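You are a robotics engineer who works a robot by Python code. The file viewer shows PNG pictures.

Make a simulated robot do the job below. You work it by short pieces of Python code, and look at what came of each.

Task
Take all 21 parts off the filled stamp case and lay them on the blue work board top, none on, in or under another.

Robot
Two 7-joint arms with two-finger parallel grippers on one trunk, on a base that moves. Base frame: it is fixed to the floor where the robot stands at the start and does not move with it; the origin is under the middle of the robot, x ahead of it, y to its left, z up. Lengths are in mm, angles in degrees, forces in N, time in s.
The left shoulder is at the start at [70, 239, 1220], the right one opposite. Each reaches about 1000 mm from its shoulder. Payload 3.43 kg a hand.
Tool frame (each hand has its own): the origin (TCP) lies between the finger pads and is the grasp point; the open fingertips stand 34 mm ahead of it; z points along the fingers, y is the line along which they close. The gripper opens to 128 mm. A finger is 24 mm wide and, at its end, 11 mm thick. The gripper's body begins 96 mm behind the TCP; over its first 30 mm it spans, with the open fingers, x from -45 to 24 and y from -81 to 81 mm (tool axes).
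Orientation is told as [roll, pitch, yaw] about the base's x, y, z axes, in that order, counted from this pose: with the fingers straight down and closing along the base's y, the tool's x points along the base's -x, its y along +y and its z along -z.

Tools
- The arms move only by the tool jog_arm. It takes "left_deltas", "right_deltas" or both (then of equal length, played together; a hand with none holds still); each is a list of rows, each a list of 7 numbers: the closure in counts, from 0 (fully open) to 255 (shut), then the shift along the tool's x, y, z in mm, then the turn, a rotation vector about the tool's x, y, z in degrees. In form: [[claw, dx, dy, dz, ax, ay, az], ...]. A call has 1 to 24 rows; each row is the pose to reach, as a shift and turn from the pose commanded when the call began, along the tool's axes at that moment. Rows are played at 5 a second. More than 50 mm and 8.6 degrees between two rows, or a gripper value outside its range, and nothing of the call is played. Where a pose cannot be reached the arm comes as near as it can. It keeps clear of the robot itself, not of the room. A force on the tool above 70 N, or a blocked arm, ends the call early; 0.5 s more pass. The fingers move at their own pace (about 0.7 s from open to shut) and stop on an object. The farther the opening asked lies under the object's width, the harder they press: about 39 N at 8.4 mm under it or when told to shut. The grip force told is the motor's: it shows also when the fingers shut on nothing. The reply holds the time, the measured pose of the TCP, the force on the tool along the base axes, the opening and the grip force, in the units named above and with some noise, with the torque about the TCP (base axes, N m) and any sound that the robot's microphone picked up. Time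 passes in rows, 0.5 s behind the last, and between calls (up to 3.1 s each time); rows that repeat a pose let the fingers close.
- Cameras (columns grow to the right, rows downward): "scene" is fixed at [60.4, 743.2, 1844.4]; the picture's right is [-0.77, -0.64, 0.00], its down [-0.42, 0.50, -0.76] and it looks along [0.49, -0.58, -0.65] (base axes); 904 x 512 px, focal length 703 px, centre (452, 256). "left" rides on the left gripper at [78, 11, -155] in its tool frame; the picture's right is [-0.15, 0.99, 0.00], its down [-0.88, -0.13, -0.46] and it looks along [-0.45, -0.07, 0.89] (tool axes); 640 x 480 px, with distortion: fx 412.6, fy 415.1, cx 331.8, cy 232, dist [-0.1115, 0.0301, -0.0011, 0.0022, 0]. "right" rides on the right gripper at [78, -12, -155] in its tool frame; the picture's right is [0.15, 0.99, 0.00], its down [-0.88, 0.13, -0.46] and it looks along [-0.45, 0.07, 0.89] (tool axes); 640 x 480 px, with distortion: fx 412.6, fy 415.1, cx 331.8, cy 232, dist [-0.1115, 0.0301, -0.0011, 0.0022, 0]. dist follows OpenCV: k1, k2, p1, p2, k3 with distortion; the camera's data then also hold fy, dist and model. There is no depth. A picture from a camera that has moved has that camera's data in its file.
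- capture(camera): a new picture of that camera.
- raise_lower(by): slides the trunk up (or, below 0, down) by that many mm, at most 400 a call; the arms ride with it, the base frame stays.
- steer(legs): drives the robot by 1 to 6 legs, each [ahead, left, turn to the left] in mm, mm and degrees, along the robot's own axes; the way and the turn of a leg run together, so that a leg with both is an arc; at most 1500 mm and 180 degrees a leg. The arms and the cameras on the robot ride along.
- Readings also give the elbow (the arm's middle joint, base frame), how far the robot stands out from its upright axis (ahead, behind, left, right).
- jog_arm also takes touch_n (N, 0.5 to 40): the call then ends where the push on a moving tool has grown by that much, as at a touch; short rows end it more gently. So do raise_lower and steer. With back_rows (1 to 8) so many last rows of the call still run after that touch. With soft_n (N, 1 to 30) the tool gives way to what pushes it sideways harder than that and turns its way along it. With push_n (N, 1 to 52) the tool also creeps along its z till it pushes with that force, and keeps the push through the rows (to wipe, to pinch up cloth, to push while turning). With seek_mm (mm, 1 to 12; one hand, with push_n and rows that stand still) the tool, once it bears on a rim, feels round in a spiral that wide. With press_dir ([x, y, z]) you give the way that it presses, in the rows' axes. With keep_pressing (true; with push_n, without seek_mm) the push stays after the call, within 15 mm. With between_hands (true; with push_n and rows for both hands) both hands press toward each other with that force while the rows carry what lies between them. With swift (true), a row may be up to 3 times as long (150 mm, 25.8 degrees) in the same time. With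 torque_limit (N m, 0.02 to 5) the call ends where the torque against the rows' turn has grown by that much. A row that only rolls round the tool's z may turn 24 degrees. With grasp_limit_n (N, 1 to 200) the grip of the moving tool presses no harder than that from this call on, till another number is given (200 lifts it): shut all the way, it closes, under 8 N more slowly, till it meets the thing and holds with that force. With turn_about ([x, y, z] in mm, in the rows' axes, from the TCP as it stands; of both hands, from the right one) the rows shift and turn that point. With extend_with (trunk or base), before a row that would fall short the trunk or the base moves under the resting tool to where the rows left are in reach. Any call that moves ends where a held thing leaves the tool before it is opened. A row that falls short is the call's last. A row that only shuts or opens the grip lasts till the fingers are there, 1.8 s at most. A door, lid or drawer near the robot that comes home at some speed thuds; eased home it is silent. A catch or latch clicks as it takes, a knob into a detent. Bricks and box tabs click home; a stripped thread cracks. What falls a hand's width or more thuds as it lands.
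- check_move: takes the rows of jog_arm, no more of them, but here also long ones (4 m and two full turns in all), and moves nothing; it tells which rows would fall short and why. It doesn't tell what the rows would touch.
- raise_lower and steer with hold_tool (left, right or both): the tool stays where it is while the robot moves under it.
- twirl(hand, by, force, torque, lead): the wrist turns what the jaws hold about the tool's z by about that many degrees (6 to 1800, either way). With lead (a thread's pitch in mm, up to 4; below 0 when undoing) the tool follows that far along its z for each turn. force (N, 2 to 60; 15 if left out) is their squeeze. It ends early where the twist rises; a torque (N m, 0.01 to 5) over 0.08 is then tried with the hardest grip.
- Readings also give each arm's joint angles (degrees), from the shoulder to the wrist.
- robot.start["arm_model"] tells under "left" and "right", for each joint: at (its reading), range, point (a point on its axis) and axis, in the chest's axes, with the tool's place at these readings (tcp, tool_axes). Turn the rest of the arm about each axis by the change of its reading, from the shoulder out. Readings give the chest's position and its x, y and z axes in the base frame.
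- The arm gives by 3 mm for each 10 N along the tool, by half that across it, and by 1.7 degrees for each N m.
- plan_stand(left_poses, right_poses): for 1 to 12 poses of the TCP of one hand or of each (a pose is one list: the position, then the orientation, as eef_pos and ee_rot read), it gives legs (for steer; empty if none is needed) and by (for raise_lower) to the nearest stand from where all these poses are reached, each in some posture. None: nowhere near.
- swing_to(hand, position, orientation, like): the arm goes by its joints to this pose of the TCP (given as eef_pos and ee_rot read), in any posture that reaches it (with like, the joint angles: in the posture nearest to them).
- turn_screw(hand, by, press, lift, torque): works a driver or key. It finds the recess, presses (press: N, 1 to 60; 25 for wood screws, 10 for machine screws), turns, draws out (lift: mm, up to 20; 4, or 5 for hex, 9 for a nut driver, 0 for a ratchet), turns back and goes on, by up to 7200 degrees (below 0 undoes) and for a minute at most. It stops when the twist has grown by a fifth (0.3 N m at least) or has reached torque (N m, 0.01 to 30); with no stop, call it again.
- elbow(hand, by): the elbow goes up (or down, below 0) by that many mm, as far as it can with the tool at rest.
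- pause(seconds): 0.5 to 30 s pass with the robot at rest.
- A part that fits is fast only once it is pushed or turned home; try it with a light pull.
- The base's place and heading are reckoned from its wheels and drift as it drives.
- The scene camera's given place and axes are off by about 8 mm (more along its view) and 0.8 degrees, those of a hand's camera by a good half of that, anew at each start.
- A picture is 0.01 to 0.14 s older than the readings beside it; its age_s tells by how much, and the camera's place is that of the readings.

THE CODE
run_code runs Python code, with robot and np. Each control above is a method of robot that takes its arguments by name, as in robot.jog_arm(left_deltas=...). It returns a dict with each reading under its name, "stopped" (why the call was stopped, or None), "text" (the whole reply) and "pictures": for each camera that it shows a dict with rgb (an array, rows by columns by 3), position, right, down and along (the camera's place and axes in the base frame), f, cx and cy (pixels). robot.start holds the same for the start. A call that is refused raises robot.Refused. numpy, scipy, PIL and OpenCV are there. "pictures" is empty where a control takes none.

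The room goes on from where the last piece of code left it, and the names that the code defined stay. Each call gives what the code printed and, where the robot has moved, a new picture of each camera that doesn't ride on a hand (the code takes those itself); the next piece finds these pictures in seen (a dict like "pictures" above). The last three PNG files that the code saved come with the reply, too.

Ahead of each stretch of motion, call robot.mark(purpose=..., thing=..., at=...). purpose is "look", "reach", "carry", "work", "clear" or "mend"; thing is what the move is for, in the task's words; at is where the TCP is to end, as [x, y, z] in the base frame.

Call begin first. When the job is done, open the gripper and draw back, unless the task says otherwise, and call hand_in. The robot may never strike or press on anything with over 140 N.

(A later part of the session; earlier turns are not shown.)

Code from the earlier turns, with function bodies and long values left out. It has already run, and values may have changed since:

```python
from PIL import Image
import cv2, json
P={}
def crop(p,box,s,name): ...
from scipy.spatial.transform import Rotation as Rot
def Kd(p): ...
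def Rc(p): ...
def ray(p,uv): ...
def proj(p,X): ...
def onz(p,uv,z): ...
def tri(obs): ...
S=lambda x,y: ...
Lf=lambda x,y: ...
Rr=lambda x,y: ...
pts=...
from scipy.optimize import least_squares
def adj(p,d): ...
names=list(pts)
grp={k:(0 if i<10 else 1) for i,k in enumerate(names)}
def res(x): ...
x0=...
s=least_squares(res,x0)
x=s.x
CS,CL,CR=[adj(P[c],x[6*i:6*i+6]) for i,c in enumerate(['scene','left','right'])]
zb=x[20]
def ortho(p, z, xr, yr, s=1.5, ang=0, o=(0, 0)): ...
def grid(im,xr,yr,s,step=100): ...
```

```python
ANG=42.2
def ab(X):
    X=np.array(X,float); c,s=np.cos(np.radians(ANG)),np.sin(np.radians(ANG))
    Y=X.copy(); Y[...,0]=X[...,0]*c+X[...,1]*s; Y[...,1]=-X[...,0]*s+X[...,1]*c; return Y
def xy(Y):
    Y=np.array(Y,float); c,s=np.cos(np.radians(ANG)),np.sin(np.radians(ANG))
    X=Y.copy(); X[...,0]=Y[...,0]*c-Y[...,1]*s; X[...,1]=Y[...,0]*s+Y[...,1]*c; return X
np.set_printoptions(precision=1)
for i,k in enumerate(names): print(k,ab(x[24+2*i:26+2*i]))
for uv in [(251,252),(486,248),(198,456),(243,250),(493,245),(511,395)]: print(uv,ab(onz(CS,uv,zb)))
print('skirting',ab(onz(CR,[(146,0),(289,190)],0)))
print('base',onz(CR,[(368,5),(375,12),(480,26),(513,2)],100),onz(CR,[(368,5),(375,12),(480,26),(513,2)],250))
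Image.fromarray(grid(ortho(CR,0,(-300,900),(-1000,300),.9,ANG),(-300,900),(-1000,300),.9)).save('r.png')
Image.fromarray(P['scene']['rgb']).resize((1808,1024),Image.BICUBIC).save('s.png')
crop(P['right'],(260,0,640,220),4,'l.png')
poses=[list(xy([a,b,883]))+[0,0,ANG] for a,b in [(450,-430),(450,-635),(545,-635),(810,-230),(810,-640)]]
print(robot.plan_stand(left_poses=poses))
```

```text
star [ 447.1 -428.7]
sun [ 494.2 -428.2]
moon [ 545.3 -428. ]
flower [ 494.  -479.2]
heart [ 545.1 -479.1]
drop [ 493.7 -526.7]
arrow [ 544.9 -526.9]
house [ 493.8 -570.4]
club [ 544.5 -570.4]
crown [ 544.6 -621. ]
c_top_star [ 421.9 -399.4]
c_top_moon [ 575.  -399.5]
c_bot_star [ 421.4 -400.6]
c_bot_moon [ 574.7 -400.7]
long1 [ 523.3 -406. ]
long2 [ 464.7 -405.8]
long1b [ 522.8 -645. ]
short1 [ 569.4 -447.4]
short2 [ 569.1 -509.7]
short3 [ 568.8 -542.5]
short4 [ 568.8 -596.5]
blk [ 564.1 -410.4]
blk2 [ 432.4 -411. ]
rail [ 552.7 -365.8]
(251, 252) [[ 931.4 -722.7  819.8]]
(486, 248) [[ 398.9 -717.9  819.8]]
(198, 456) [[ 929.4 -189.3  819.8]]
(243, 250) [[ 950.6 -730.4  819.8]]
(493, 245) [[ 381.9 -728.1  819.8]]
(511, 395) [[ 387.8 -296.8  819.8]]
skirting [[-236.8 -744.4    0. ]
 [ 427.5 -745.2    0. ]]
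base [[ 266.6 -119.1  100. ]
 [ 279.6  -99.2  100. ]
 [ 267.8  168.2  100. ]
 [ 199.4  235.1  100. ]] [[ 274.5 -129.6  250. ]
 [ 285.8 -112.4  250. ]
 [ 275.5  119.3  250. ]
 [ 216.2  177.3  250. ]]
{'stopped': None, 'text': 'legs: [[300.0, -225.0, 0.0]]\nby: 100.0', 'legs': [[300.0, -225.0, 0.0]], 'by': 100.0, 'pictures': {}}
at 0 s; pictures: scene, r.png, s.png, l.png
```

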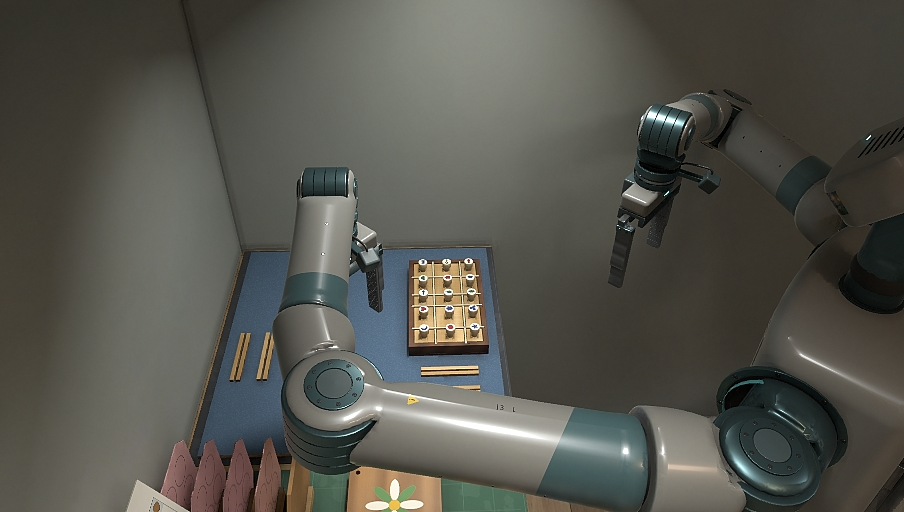

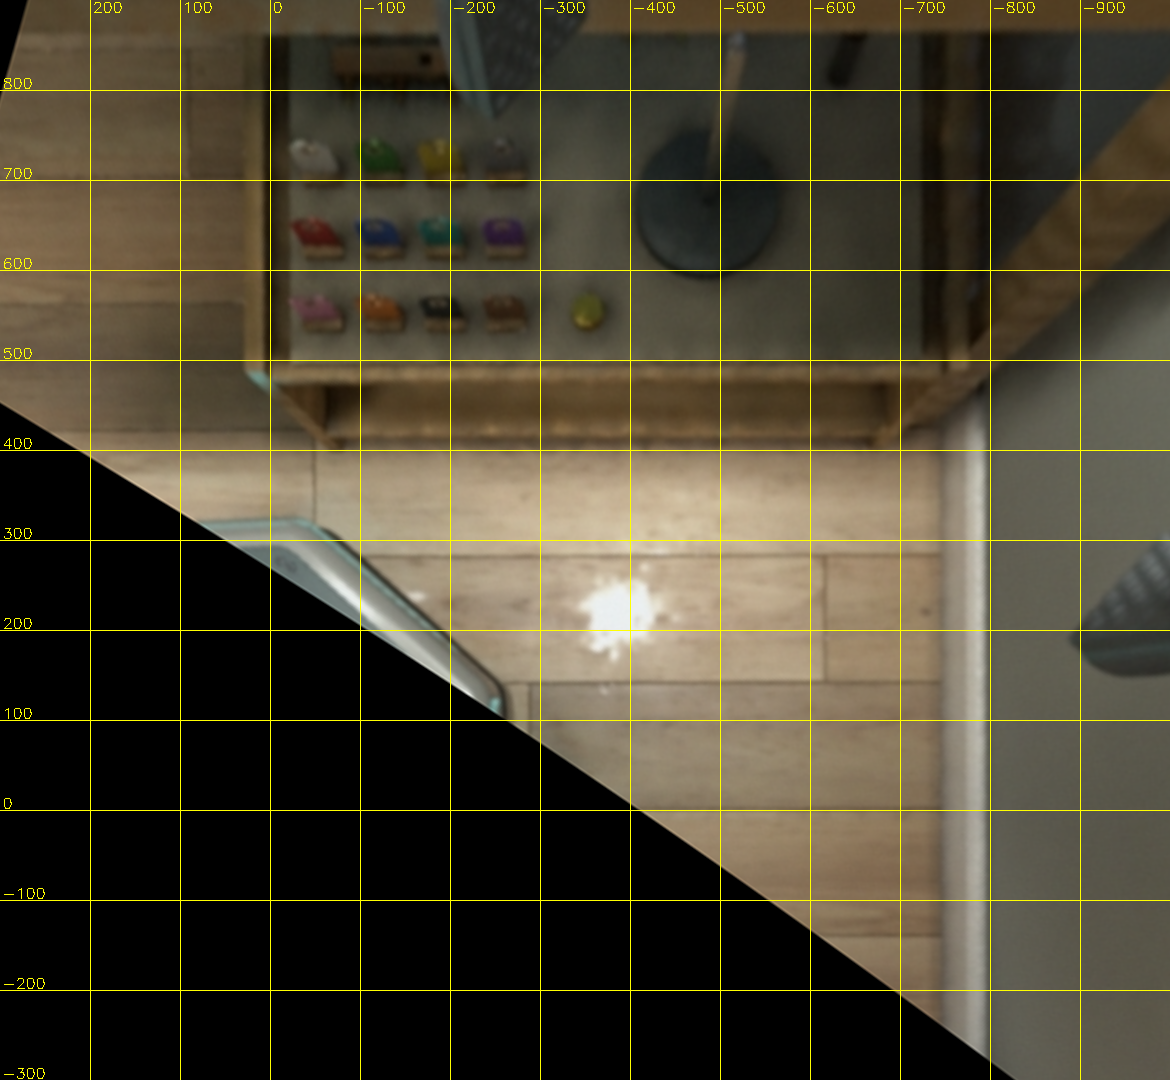

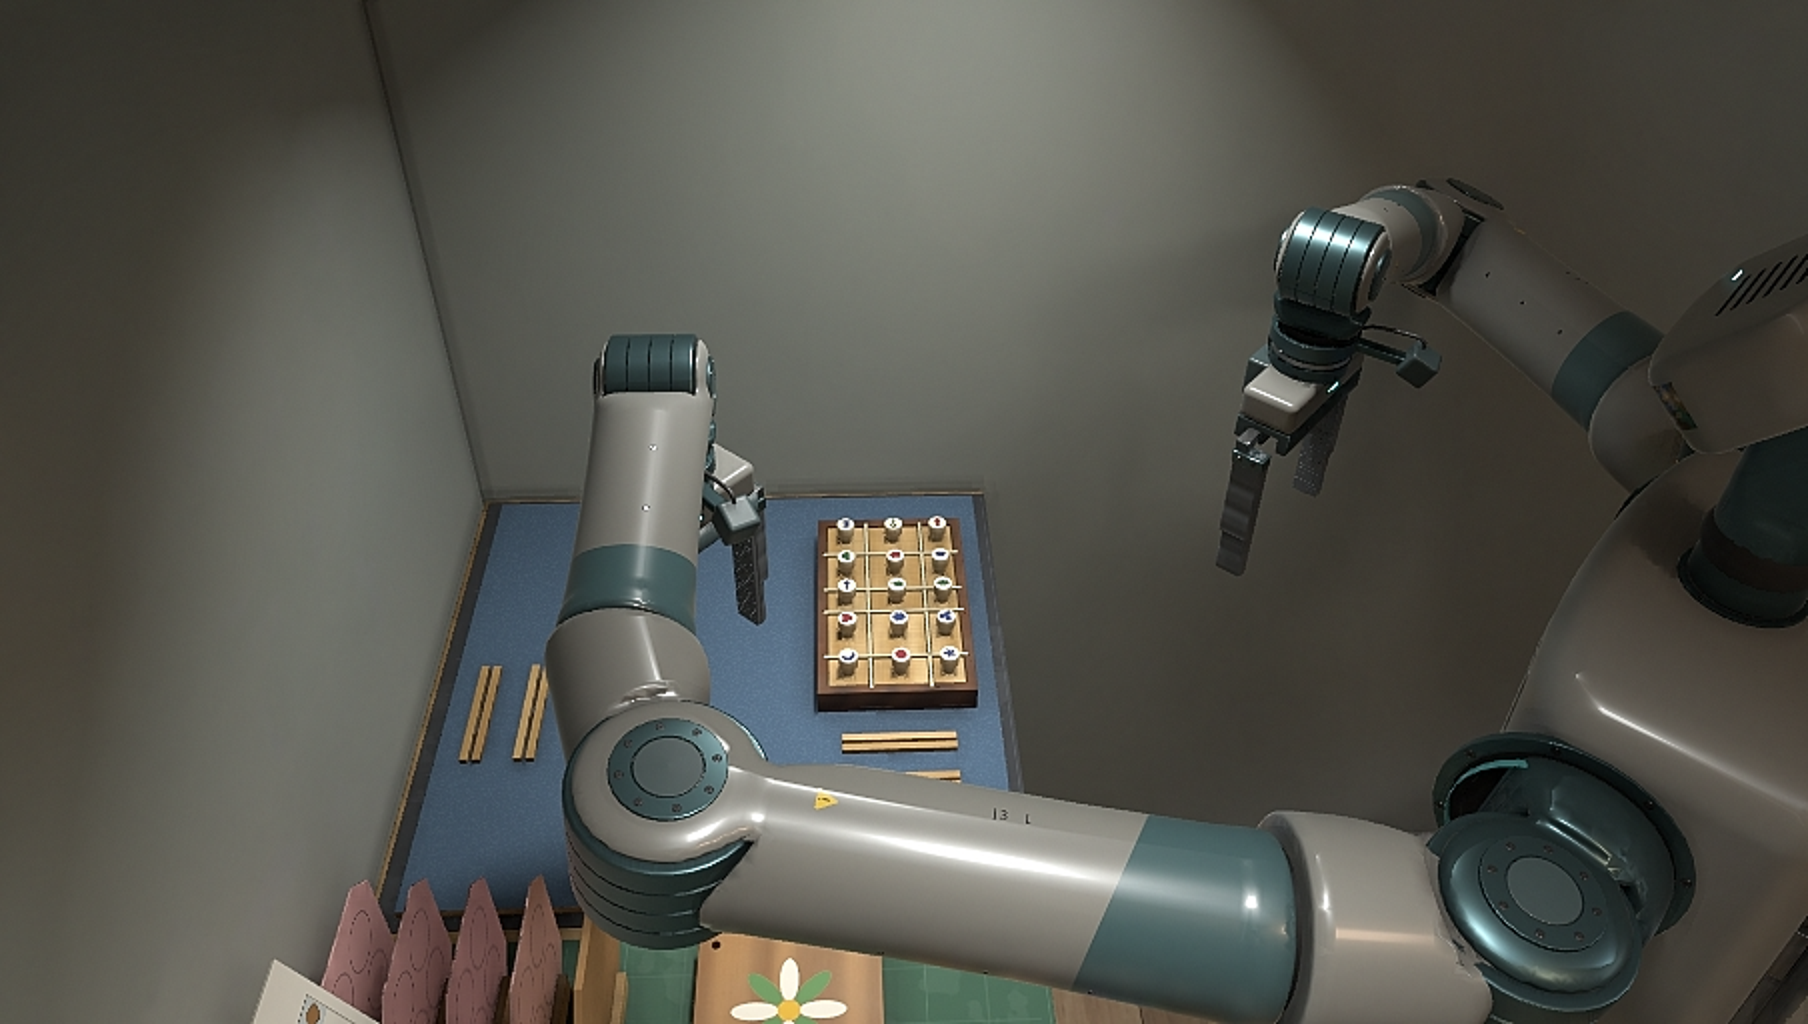

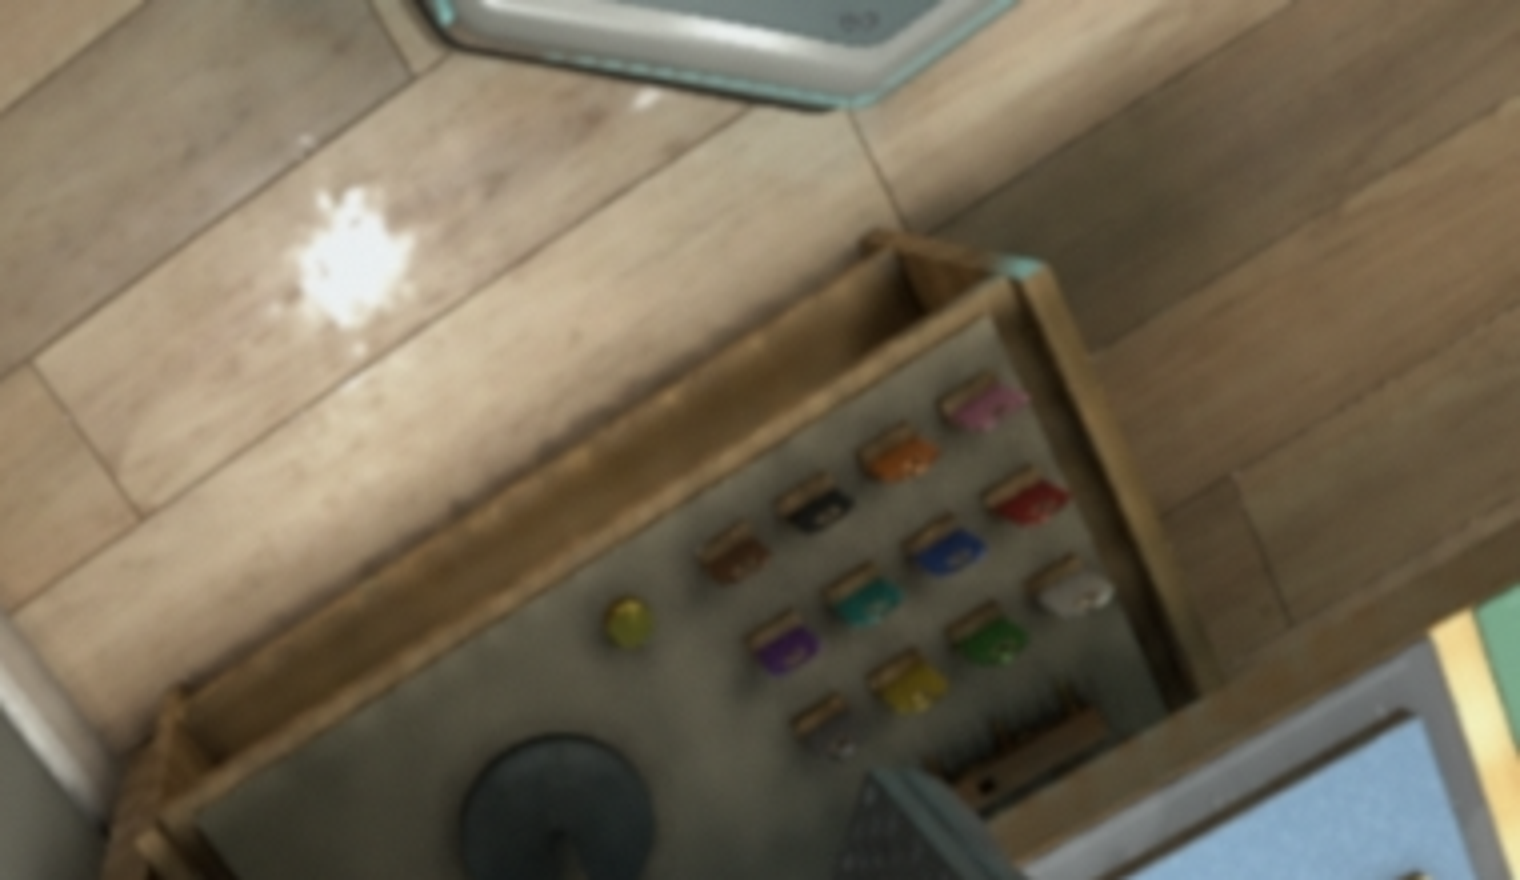

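```python
im=P['scene']['rgb'].copy()
for a in range(-500,400,100):
    for z in (900,1100,1300):
        u=proj(CS,xy([a,-740,z]))[0]; cv2.circle(im,tuple(int(t) for t in u),2,(255,255,0),-1)
        if z==1100: cv2.putText(im,str(a),(int(u[0]),int(u[1])-4),0,.35,(255,255,0),1)
im=(255*(im/255.)**.7).astype('u1')
Image.fromarray(im).resize((1808,1024),Image.BICUBIC).save('s.png')
def simlegs(legs):
    p=np.zeros(2);h=0
    for L in legs:
        for i in range(20):
            h+=L[2]/40; c,s=np.cos(np.radians(h)),np.sin(np.radians(h)); R=np.array([[c,-s],[s,c]])
            p=p+R@np.array(L[:2])/20; h+=L[2]/40
            if i%4==3: print(ab(p),round(h,1),'relbow',ab(p+R@[410,-501]),'lshoulder',ab(p+R@[70,239]))
legs=[[18,18,-16],[100,-42,-19]]
simlegs(legs)
```

```text
[5.1 0.1] -3.2 relbow [ -59.3 -644.1] lshoulder [223.6 119.6]
[10.2 -0.1] -6.4 relbow [ -90.  -639.6] lshoulder [235. 107.]
[15.2 -0.5] -9.6 relbow [-120.5 -633.5] lshoulder [245.7  93.9]
[20.3 -1.3] -12.8 relbow [-150.6 -625.7] lshoulder [255.6  80.1]
[25.3 -2.3] -16.0 relbow [-180.2 -616.2] lshoulder [264.8  65.8]
[ 28.  -23.8] -19.8 relbow [-217.  -623.1] lshoulder [271.4  28.6]
[ 29.2 -45.5] -23.6 relbow [-254.9 -627.2] lshoulder [275.6  -9.3]
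[ 29.  -67.2] -27.4 relbow [-293.  -628.8] lshoulder [277.3 -47.4]
[ 27.4 -88.8] -31.2 relbow [-331.1 -627.8] lshoulder [276.4 -85.5]
[  24.4 -110.3] -35.0 relbow [-369.1 -624.3] lshoulder [ 273.  -123.5]
at 0 s; pictures: s.png
```

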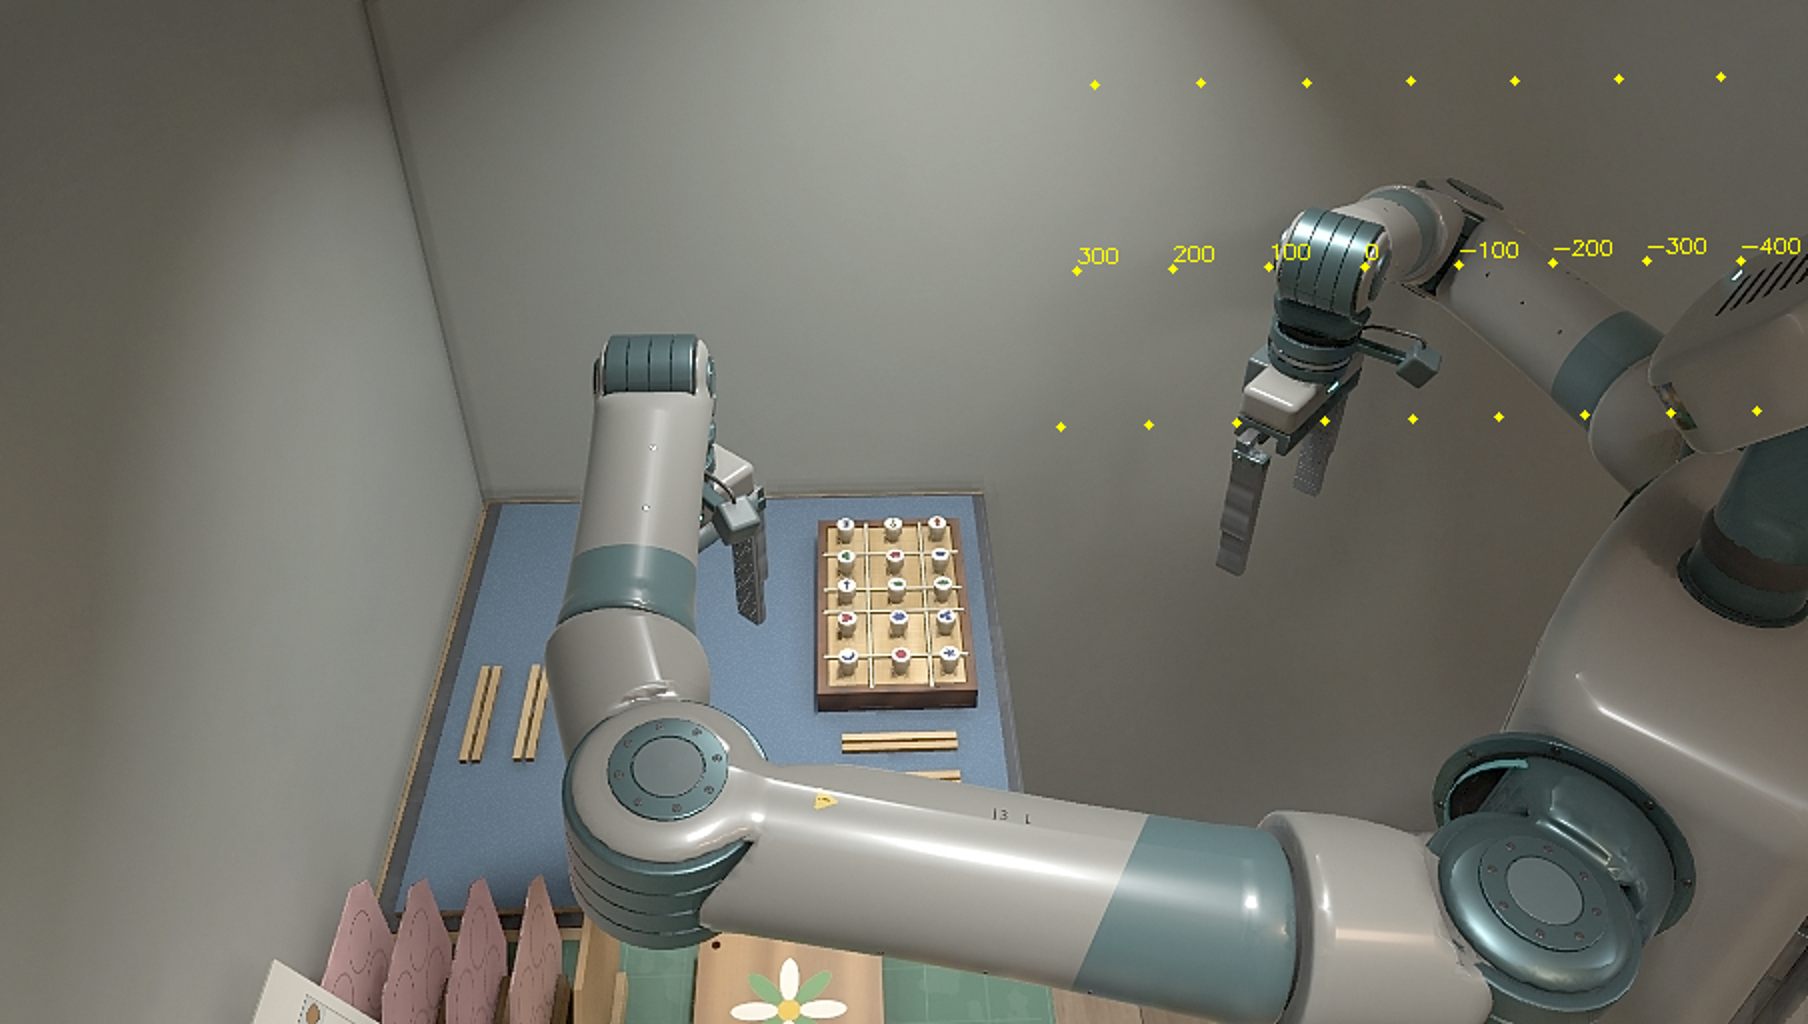

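```python
def show(r,keys=('t','stopped','left_eef_pos','left_ee_rot','left_contact_force','left_grip_width','left_finger_force','left_joint angles')):
    print({k:(np.round(r[k],1).tolist() if k not in('stopped',) else r[k]) for k in keys if k in r})
robot.mark(purpose='reach',thing='filled stamp case',at=[740,50,1065])
r=robot.steer(legs=[[18,18,-18]])
print(r['text'])
if not r['stopped']:
    r=robot.steer(legs=[[88,-34,-17]],hold_tool='left')
    print(r['text'])
V=[]
def snap(name='l.png',s=2):
    r=robot.capture(camera='left'); p=r['pictures']['left']
    p['tcp']=np.array(r['left_eef_pos']);p['rot']=np.array(r['left_ee_rot']);p['w']=r['left_grip_width']
    V.append(p)
    if name: Image.fromarray(p['rgb']).resize((640*s,480*s),Image.BICUBIC).save(name)
    return p
p=snap()
```

```text
t: 1.5
left_eef_pos: [742.6, 56.5, 1065.8]
left_ee_rot: [0.0, 0.1, -17.6]
left_contact_force: [0.3, 0.0, 0.5]
left_torque: [-0.02, -0.02, 0.03]
left_grip_width: 127.9
left_finger_force: 0.1
left_joint angles: [98.1, 38.7, -90.0, 86.2, 95.8, -95.4, 47.7]
left_elbow: [567.6, 344.6, 1271.2]
right_eef_pos: [345.5, -282.9, 1071.5]
right_ee_rot: [0.1, 0.1, -17.6]
right_contact_force: [-0.1, -0.1, 1.1]
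right_torque: [-0.01, 0.04, 0.0]
right_grip_width: 128.0
right_finger_force: 0.1
right_joint angles: [81.8, 41.5, -61.1, 138.7, -76.1, 109.9, -81.9]
right_elbow: [260.5, -581.5, 1183.0]
trunk travel left (down, up): [-700.0, 240.0]
robot x, y, heading: [19.8, 13.9, -17.7]
stands out: [731.0, 299.0, 557.0, 583.0]
chest position: [25.9, 14.3, 1219.3]
chest axes: [[0.9532, -0.3024, -0.0039], [0.3024, 0.9532, -0.0005], [0.0039, -0.0007, 1.0]]
t: 4.7
left_eef_pos: [738.5, 63.2, 1064.8]
left_ee_rot: [0.2, 0.2, -17.0]
left_contact_force: [0.2, -1.0, -0.8]
left_torque: [-0.04, 0.0, 0.0]
left_grip_width: 127.9
left_finger_force: 0.0
left_joint angles: [99.3, 76.4, -87.3, 115.4, 96.9, -99.8, 56.6]
left_elbow: [611.8, 371.4, 1243.5]
right_eef_pos: [310.9, -430.0, 1070.6]
right_ee_rot: [0.0, 0.3, -34.1]
right_contact_force: [0.0, 0.5, -0.2]
right_torque: [-0.04, 0.01, 0.01]
right_grip_width: 128.0
right_finger_force: 0.0
right_joint angles: [81.7, 41.5, -61.2, 138.5, -76.3, 109.9, -82.1]
right_elbow: [140.1, -698.3, 1187.8]
trunk travel left (down, up): [-700.0, 240.0]
robot x, y, heading: [82.3, -53.1, -33.9]
stands out: [535.0, 299.0, 724.0, 582.0]
chest position: [87.4, -54.2, 1220.6]
chest axes: [[0.829, -0.5593, -0.0031], [0.5593, 0.829, -0.0012], [0.0032, -0.0008, 1.0]]
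Traceback (most recent call last):
  File "code7", line 17, in <module>
    p=snap()
  File "code7", line 13, in snap
    p['tcp']=np.array(r['left_eef_pos']);p['rot']=np.array(r['left_ee_rot']);p['w']=r['left_grip_width']
                      ~^^^^^^^^^^^^^^^^
KeyError: 'left_eef_pos'
at 5 s; pictures: scene
```

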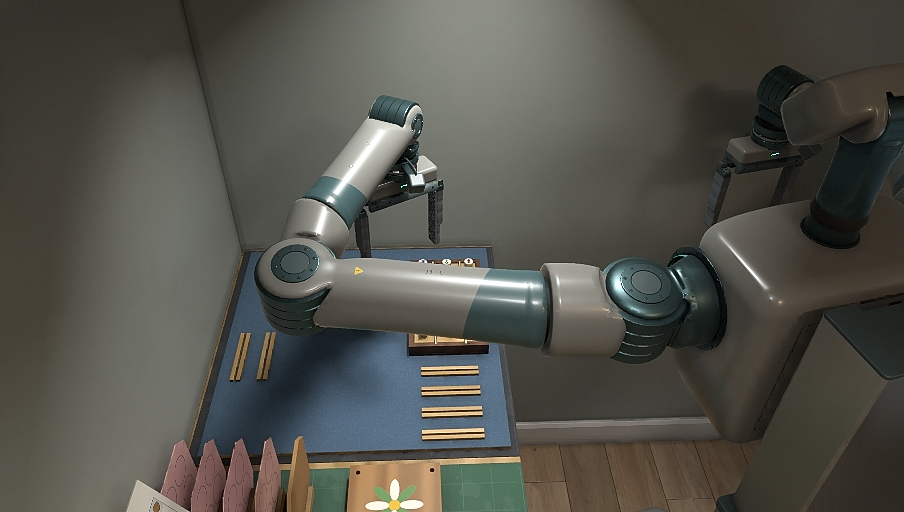

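```python
CAMP=np.array([78,11,-155.])
R0=np.diag([-1.,1,-1])
def Rtool(e): return Rot.from_euler('xyz',e,degrees=True).as_matrix()@R0
LAST={'left_eef_pos':[738.5,63.2,1064.8],'left_ee_rot':[0.2,0.2,-17.0],'left_grip_width':127.9}
def snap(name='l.png',s=2):
    r=robot.capture(camera='left'); p=r['pictures']['left']
    p['tcp']=np.array(LAST['left_eef_pos']);p['rot']=np.array(LAST['left_ee_rot']);p['w']=LAST['left_grip_width']
    V.append(p)
    if name: Image.fromarray(p['rgb']).resize((640*s,480*s),Image.BICUBIC).save(name)
    return p
p=snap()
print({k:v for k,v in p.items() if k!='rgb'})
np.set_printoptions(precision=4)
for q,t,e in ((p,p['tcp'],p['rot']),(P['left'],robot.start['left_eef_pos'],robot.start['left_ee_rot'])):
    R=Rtool(e); print(R.T@(q['position']-t)); print(R.T@Rc(q))
np.set_printoptions(precision=1)
```

```text
{'position': array([ 668.9,   97.8, 1220.8]), 'right': array([0.4, 0.9, 0. ]), 'down': array([ 0.8, -0.4,  0.5]), 'along': array([ 0.4, -0.2, -0.9]), 'f': 412.6, 'cx': 331.8, 'cy': 232.0, 'fy': 415.1, 'dist': array([-0.1,  0. , -0. ,  0. ,  0. ]), 'model': 'radial', 'age_s': 0.041, 'tcp': array([ 738.5,   63.2, 1064.8]), 'rot': array([  0.2,   0.2, -17. ]), 'w': 127.9}
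[  77.2189   13.2826 -155.686 ]
[[-0.1476 -0.8797 -0.4521]
 [ 0.9891 -0.1321 -0.0661]
 [-0.0016 -0.4568  0.8895]]
[  77.4723   14.4278 -155.9904]
[[-0.146  -0.8805 -0.4512]
 [ 0.9893 -0.1308 -0.0647]
 [-0.002  -0.4558  0.8901]]
at 5 s; pictures: l.png
```

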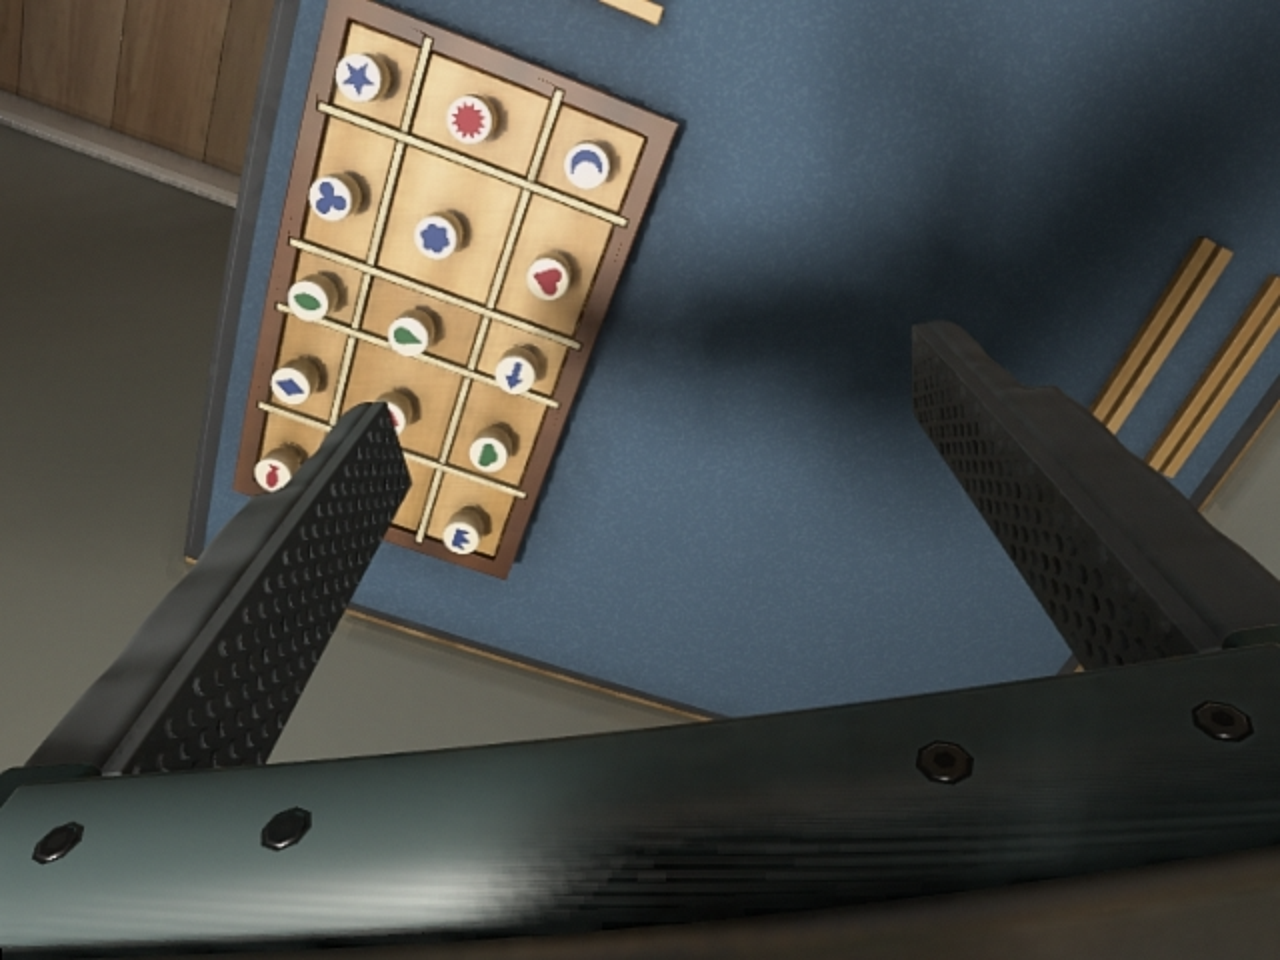

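```python
def toolcam(p):
    R=Rtool(p['rot']); q=dict(p); q['position']=R.T@(p['position']-p['tcp']); q['right'],q['down'],q['along']=(R.T@Rc(p)).T; return q
tc=toolcam(p)
tips=np.array([[12,-64,34],[-12,-64,34],[12,64,34],[-12,64,34.]])
print(proj(tc,tips)); tc2=dict(tc); tc2['position']=CAMP; print(proj(tc2,tips))
def gam(p,g=.6):
    q=dict(p); q['rgb']=(255*(p['rgb']/255.)**g).astype('u1'); return q
a1=Image.fromarray(gam(p)['rgb']).crop((150,185,230,275)).resize((800,900),Image.BICUBIC)
a2=Image.fromarray(gam(p)['rgb']).crop((440,145,520,235)).resize((800,900),Image.BICUBIC)
im=Image.new('RGB',(1600,900)); im.paste(a1,(0,0)); im.paste(a2,(800,0)); im.save('f.png')
crop(p,(105,0,355,300),5,'l.png')
```

```text
[[197.6 193.5]
 [210.8 235.9]
 [456.4 156.2]
 [457.1 202.2]]
[[202.  194.9]
 [215.  237.2]
 [461.5 157.6]
 [462.  203.6]]
at 5 s; pictures: f.png, l.png
```

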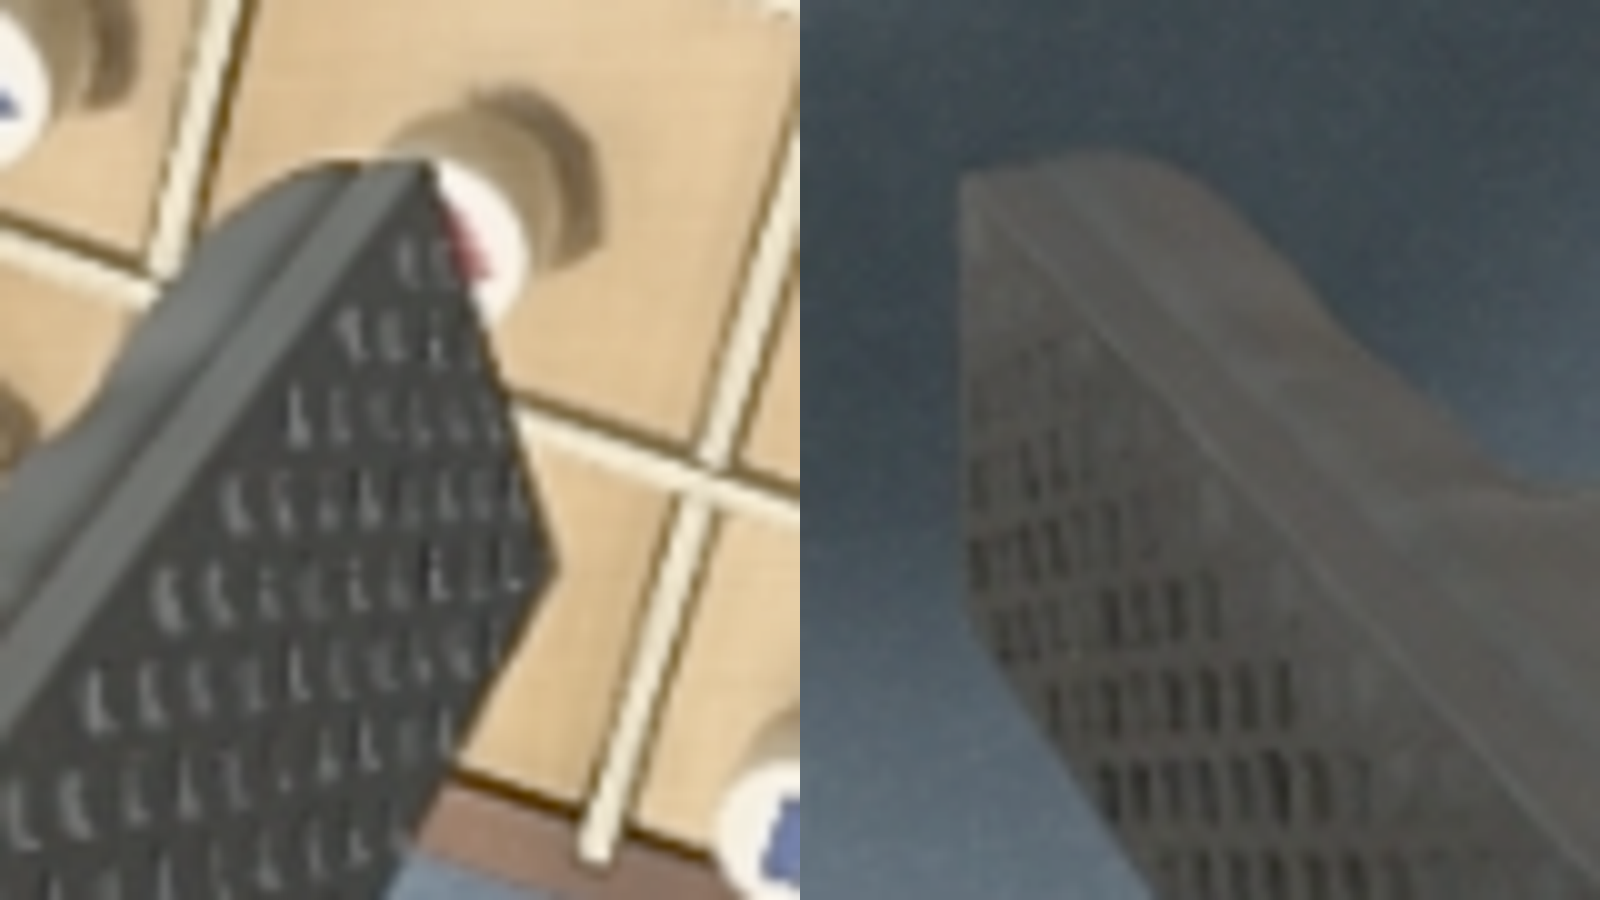

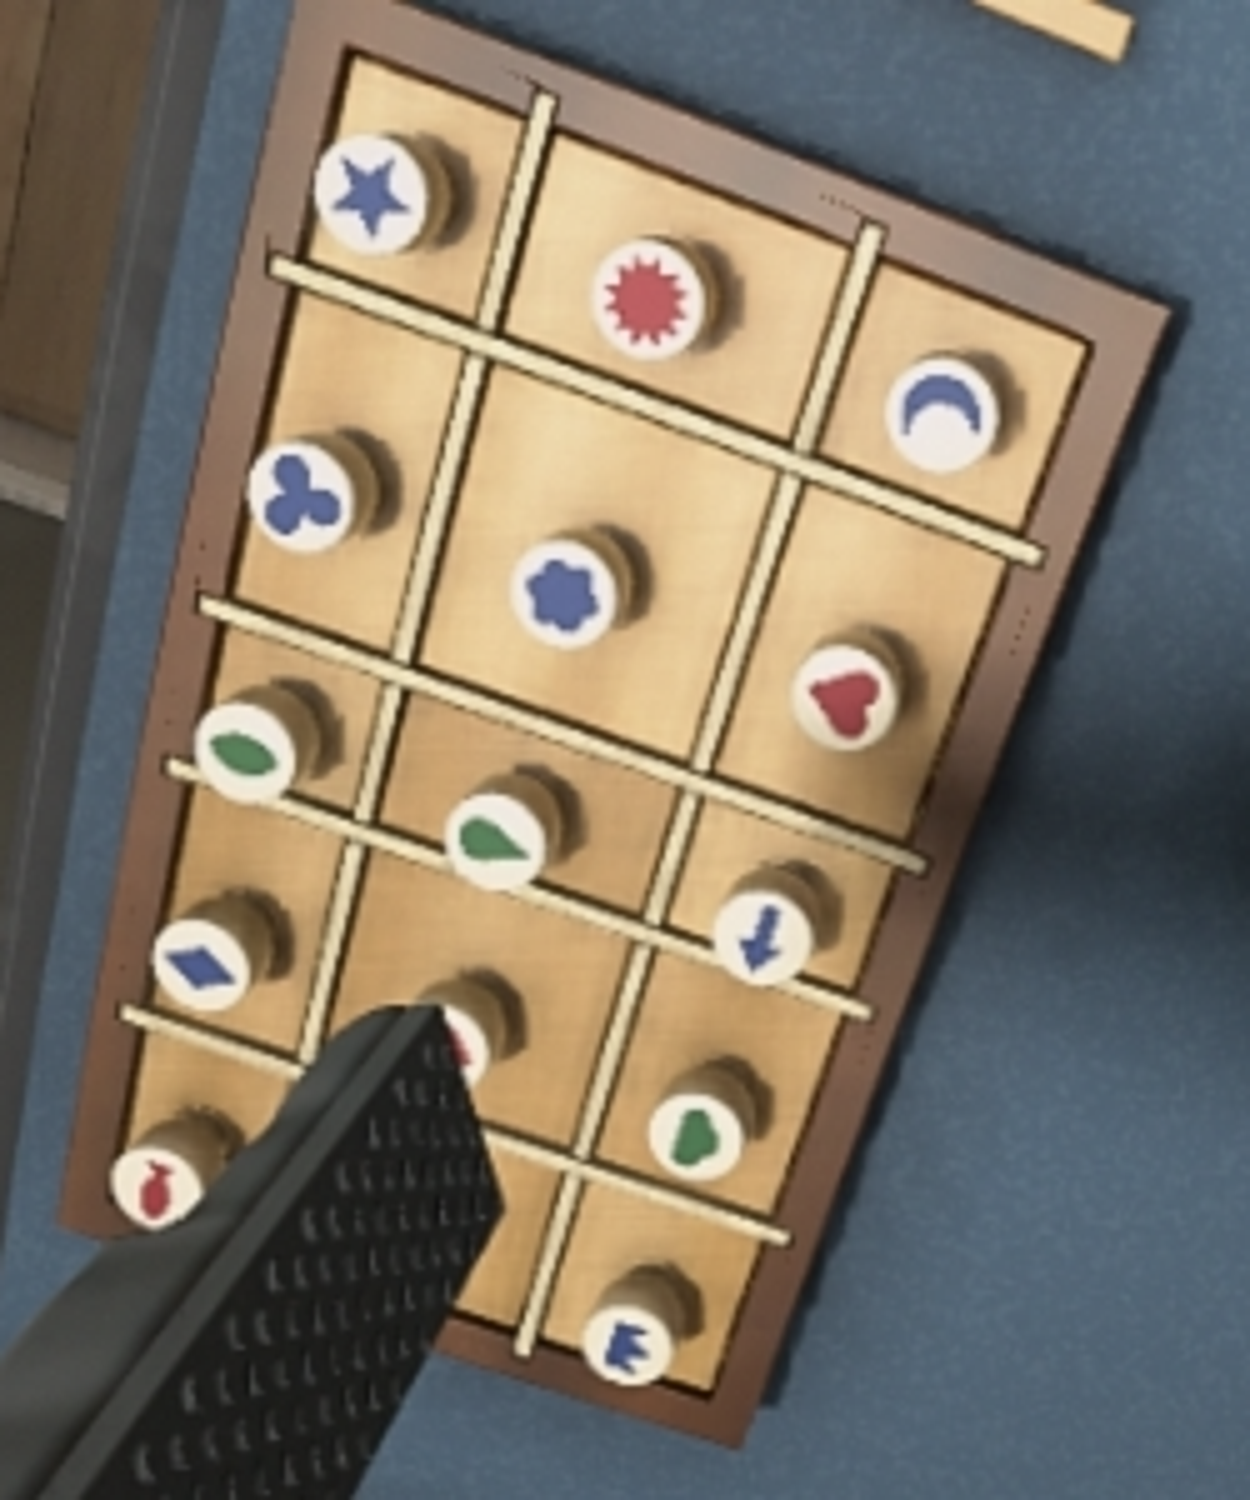

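```python
TIPOBS=[(127.9,np.array([[192.7,200.7],[205.5,241.7],[455.5,162.0],[456.0,206.0]]))]
TC=toolcam(P['left']); TC['position']=(TC['position']+tc['position'])/2
def tipres(d,hw):
    r=[]
    for w,uv in TIPOBS:
        X=np.array([[hw,-w/2,34],[-hw,-w/2,34],[hw,w/2,34],[-hw,w/2,34.]])
        e=(proj(adj(TC,d),X)-uv).ravel(); r+=list(e[np.isfinite(e)]/.5)
    return r
s=least_squares(lambda x:np.r_[tipres(x[:6],x[6]),x[:6]/[3,3,3,.3,.3,.3]],np.r_[np.zeros(6),12.])
np.set_printoptions(precision=2)
DC=s.x[:6]; print(s.x,s.cost,adj(TC,DC)['position'])
C1=lambda x,y:(105+(x+.5)/5-.5,(y+.5)/5-.5)
K1={'star':(370,194),'sun':(647,299),'moon':(942,414),'trefoil':(301,496),'flower':(563,593),'heart':(845,697),'leaf':(245,752),'drop':(495,841),'arrow':(762,938),'diamond':(201,965),'club':(697,1136),'fish':(156,1185),'crown':(628,1345)}
for k,v in K1.items(): print(k,ab(onz(adj(p,DC),C1(*v),867))[0])

from scipy.spatial.transform import Slerp
def claw(w): return float(np.clip(round(255*(1-w/128)),0,255))
def cur():
    return np.array(LAST['left_eef_pos'],float),Rtool(LAST['left_ee_rot'])
def rows_of(poses,base=None):
    p0,Rb=base or cur()
    return [[claw(w)]+(Rb.T@(np.array(X)-p0)).round(2).tolist()+np.degrees(Rot.from_matrix(Rb.T@R).as_rotvec()).round(3).tolist() for X,R,w in poses]
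def play(poses,base=None,**kw):
    global LAST
    r=robot.jog_arm(left_deltas=rows_of(poses,base),**kw); LAST=r; return r
def rep(r,tag=''):
    print(tag,'t',r['t'],'ab',ab(r['left_eef_pos']).round(1),'rot',r['left_ee_rot'],'F',r['left_contact_force'],'w',r['left_grip_width'],'g',r['left_finger_force'],'STOP '+str(r['stopped']) if r['stopped'] else '',[l for l in r['text'].split('\n') if 'sound' in l or 'short' in l])
def ease(n): 
    t=np.arange(1,n+1)/n; return .5*t+.5*(3*t*t-2*t**3)
def line(X0,R0_,w0,X1,R1,w1,n):
    sl=Slerp([0,1],Rot.from_matrix([R0_,R1]))
    return [(np.array(X0)+(np.array(X1)-X0)*t,sl(min(t,1)).as_matrix(),w0+(w1-w0)*t) for t in ease(n)]
```

```text
Traceback (most recent call last):
  File "code10", line 3, in <module>
    TC=toolcam(P['left']); TC['position']=(TC['position']+tc['position'])/2
  File "code9", line 3, in toolcam
    R=Rtool(p['rot']); q=dict(p); q['position']=R.T@(p['position']-p['tcp']); q['right'],q['down'],q['along']=(R.T@Rc(p)).T; return q
            ~^^^^^^^
KeyError: 'rot'
at 5 s; pictures: none, as the robot has not moved
```

```python
P['left']['tcp']=np.array(robot.start['left_eef_pos']);P['left']['rot']=np.array(robot.start['left_ee_rot'])
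TIPOBS=[(127.9,np.array([[192.7,200.7],[205.5,241.7],[455.5,162.0],[456.0,206.0]]))]
TC=toolcam(P['left']); TC['position']=(TC['position']+tc['position'])/2
def tipres(d,hw):
    r=[]
    for w,uv in TIPOBS:
        X=np.array([[hw,-w/2,34],[-hw,-w/2,34],[hw,w/2,34],[-hw,w/2,34.]])
        e=(proj(adj(TC,d),X)-uv).ravel(); r+=list(e[np.isfinite(e)]/.5)
    return r
s=least_squares(lambda x:np.r_[tipres(x[:6],x[6]),x[:6]/[3,3,3,.3,.3,.3]],np.r_[np.zeros(6),12.])
np.set_printoptions(precision=2)
DC=s.x[:6]; print(s.x,s.cost,adj(TC,DC)['position'])
C1=lambda x,y:(105+(x+.5)/5-.5,(y+.5)/5-.5)
K1={'star':(370,194),'sun':(647,299),'moon':(942,414),'trefoil':(301,496),'flower':(563,593),'heart':(845,697),'leaf':(245,752),'drop':(495,841),'arrow':(762,938),'diamond':(201,965),'club':(697,1136),'fish':(156,1185),'crown':(628,1345)}
for k,v in K1.items(): print(k,ab(onz(adj(p,DC),C1(*v),867))[0])

from scipy.spatial.transform import Slerp
def claw(w): return float(np.clip(round(255*(1-w/128)),0,255))
def cur():
    return np.array(LAST['left_eef_pos'],float),Rtool(LAST['left_ee_rot'])
def rows_of(poses,base=None):
    p0,Rb=base or cur()
    return [[claw(w)]+(Rb.T@(np.array(X)-p0)).round(2).tolist()+np.degrees(Rot.from_matrix(Rb.T@R).as_rotvec()).round(3).tolist() for X,R,w in poses]
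def play(poses,base=None,**kw):
    global LAST
    r=robot.jog_arm(left_deltas=rows_of(poses,base),**kw); LAST=r; return r
def rep(r,tag=''):
    print(tag,'t',r['t'],'ab',ab(r['left_eef_pos']).round(1),'rot',r['left_ee_rot'],'F',r['left_contact_force'],'w',r['left_grip_width'],'g',r['left_finger_force'],'STOP '+str(r['stopped']) if r['stopped'] else '',[l for l in r['text'].split('\n') if 'sound' in l or 'short' in l])
def ease(n): 
    t=np.arange(1,n+1)/n; return .5*t+.5*(3*t*t-2*t**3)
def line(X0,R0_,w0,X1,R1,w1,n):
    sl=Slerp([0,1],Rot.from_matrix([R0_,R1]))
    return [(np.array(X0)+(np.array(X1)-X0)*t,sl(min(t,1)).as_matrix(),w0+(w1-w0)*t) for t in ease(n)]
RS=Rtool([0,0,ANG-90])
for tgt in [(545,-428,883),(447,-428,883),(447,-621,883),(800,-240,880),(800,-490,880),(675,-240,880),(745,-660,870)]:
    print(tgt,robot.check_move(left_deltas=rows_of([(xy(tgt),RS,30)]))['text'])
```

```text
[ 0.44 -2.32  3.89  0.1   0.06  0.32 11.39] 2.3859180959701063 [  77.57   14.34 -151.32]
star [ 453.86 -426.53  867.  ]
sun [ 500.15 -426.08  867.  ]
moon [ 550.39 -425.65  867.  ]
trefoil [ 454.28 -476.46  867.  ]
flower [ 500.42 -476.18  867.  ]
heart [ 550.83 -475.58  867.  ]
leaf [ 454.49 -523.27  867.  ]
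drop [ 500.7  -522.84  867.  ]
arrow [ 550.89 -522.69  867.  ]
diamond [ 454.69 -566.16  867.  ]
club [ 551.29 -565.19  867.  ]
fish [ 454.53 -615.35  867.  ]
crown [ 551.48 -614.98  867.  ]
(545, -428, 883) every row is in reach
(447, -428, 883) every row is in reach
(447, -621, 883) every row is in reach
(800, -240, 880) every row is in reach
(800, -490, 880) every row is in reach
(675, -240, 880) every row is in reach
(745, -660, 870) every row is in reach
at 5 s; pictures: scene
```

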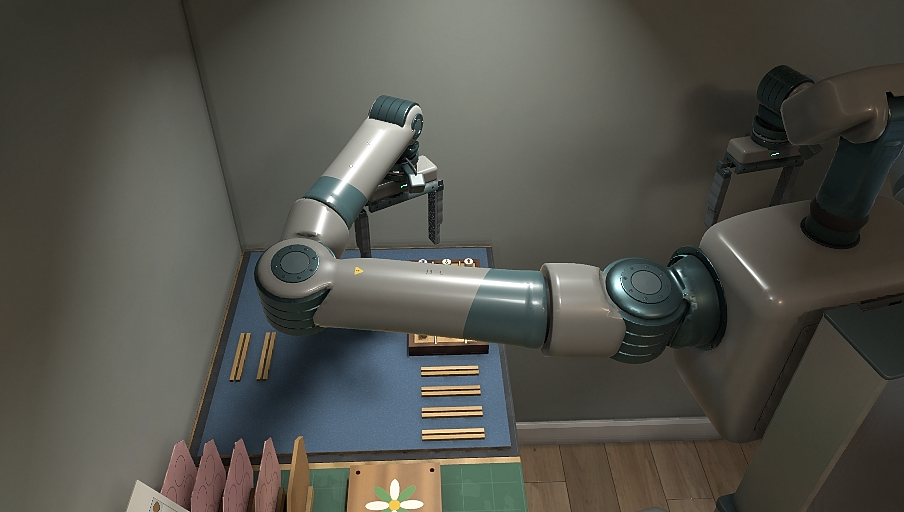

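```python
ANG_=42.4
RS=Rtool([0,0,ANG_-90])
T=xy([550.4,-425.6,935])
robot.mark(purpose='reach',thing='moon stamp',at=T.round(1).tolist())
X,R=cur()
r=play(line(X,R,128,T,RS,34,7)); rep(r); print(r['left_joint angles'],r['left_elbow'],r['chest position'])
p=snap()
print(toolcam(p)['position'])
```

```text
t 7.6 ab [ 550.2 -424.8  936.5] rot [0.0, -0.2, -47.7] F [-0.1, -0.2, -0.9] w 34.9 g 0.1  []
[85.1, 78.3, -92.4, 125.0, 84.7, -84.5, 33.3] [603.4, 384.1, 1207.6] [87.2, -54.6, 1220.6]
[  78.08   11.51 -156.17]
at 8 s; pictures: scene, l.png
```

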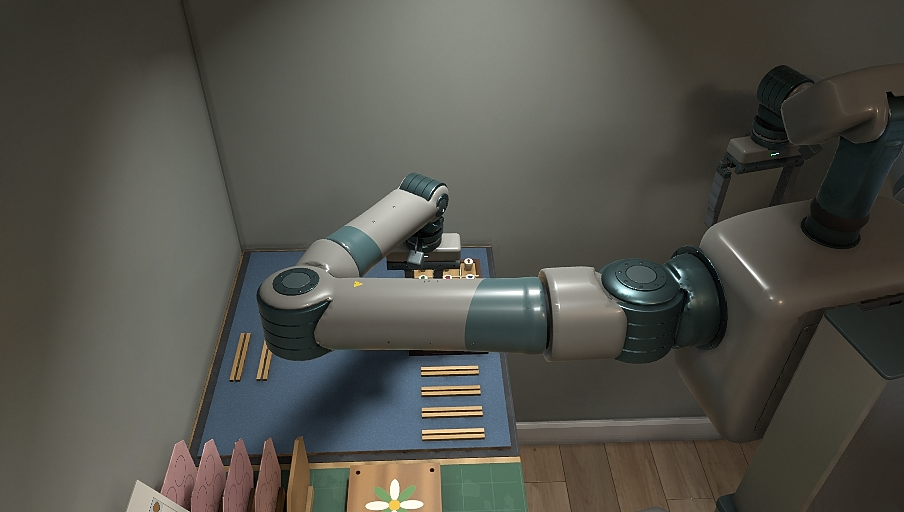

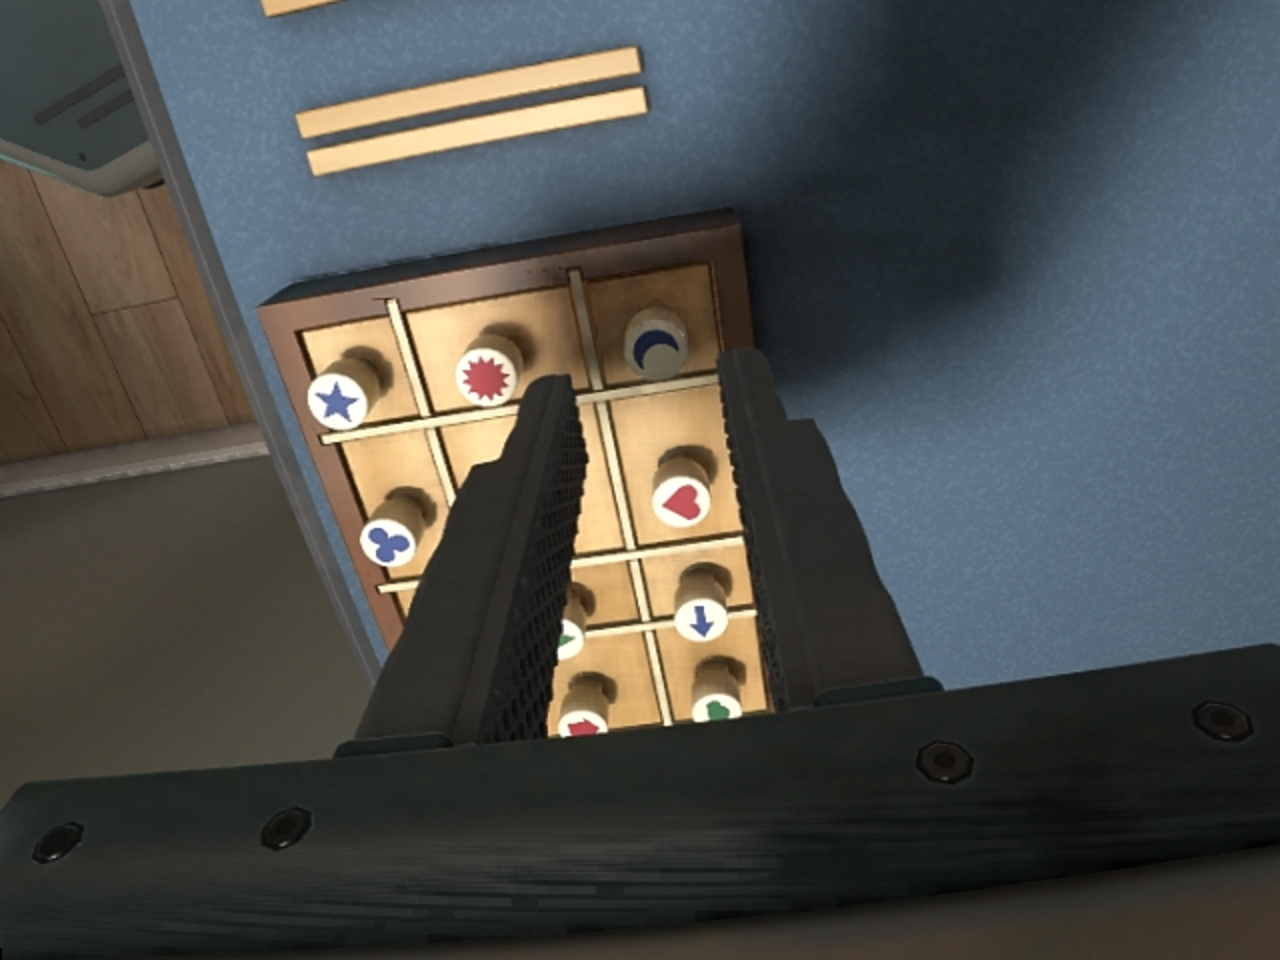

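```python
for i in range(5):
    q=robot.capture(camera='left')['pictures']['left']; print(ab(q['position']),q['along']*100,q['right']*100)
print(ab(p['position']))
crop(gam(p,.7),(120,90,400,370),5,'l.png')
a1=Image.fromarray(gam(p,.5)['rgb']).crop((250,165,410,255)).resize((1600,900),Image.BICUBIC); a1.save('f.png')
```

```text
[ 561.56 -346.12 1092.4 ] [ 25.81 -37.9  -88.87] [83.04 55.72  0.35]
[ 561.56 -346.12 1092.4 ] [ 25.81 -37.9  -88.87] [83.04 55.72  0.35]
[ 561.56 -346.12 1092.4 ] [ 25.81 -37.9  -88.87] [83.04 55.72  0.35]
[ 561.56 -346.12 1092.4 ] [ 25.81 -37.9  -88.87] [83.04 55.72  0.35]
[ 561.56 -346.12 1092.4 ] [ 25.81 -37.9  -88.87] [83.04 55.72  0.35]
[ 561.56 -346.12 1092.4 ]
at 8 s; pictures: l.png, f.png
```

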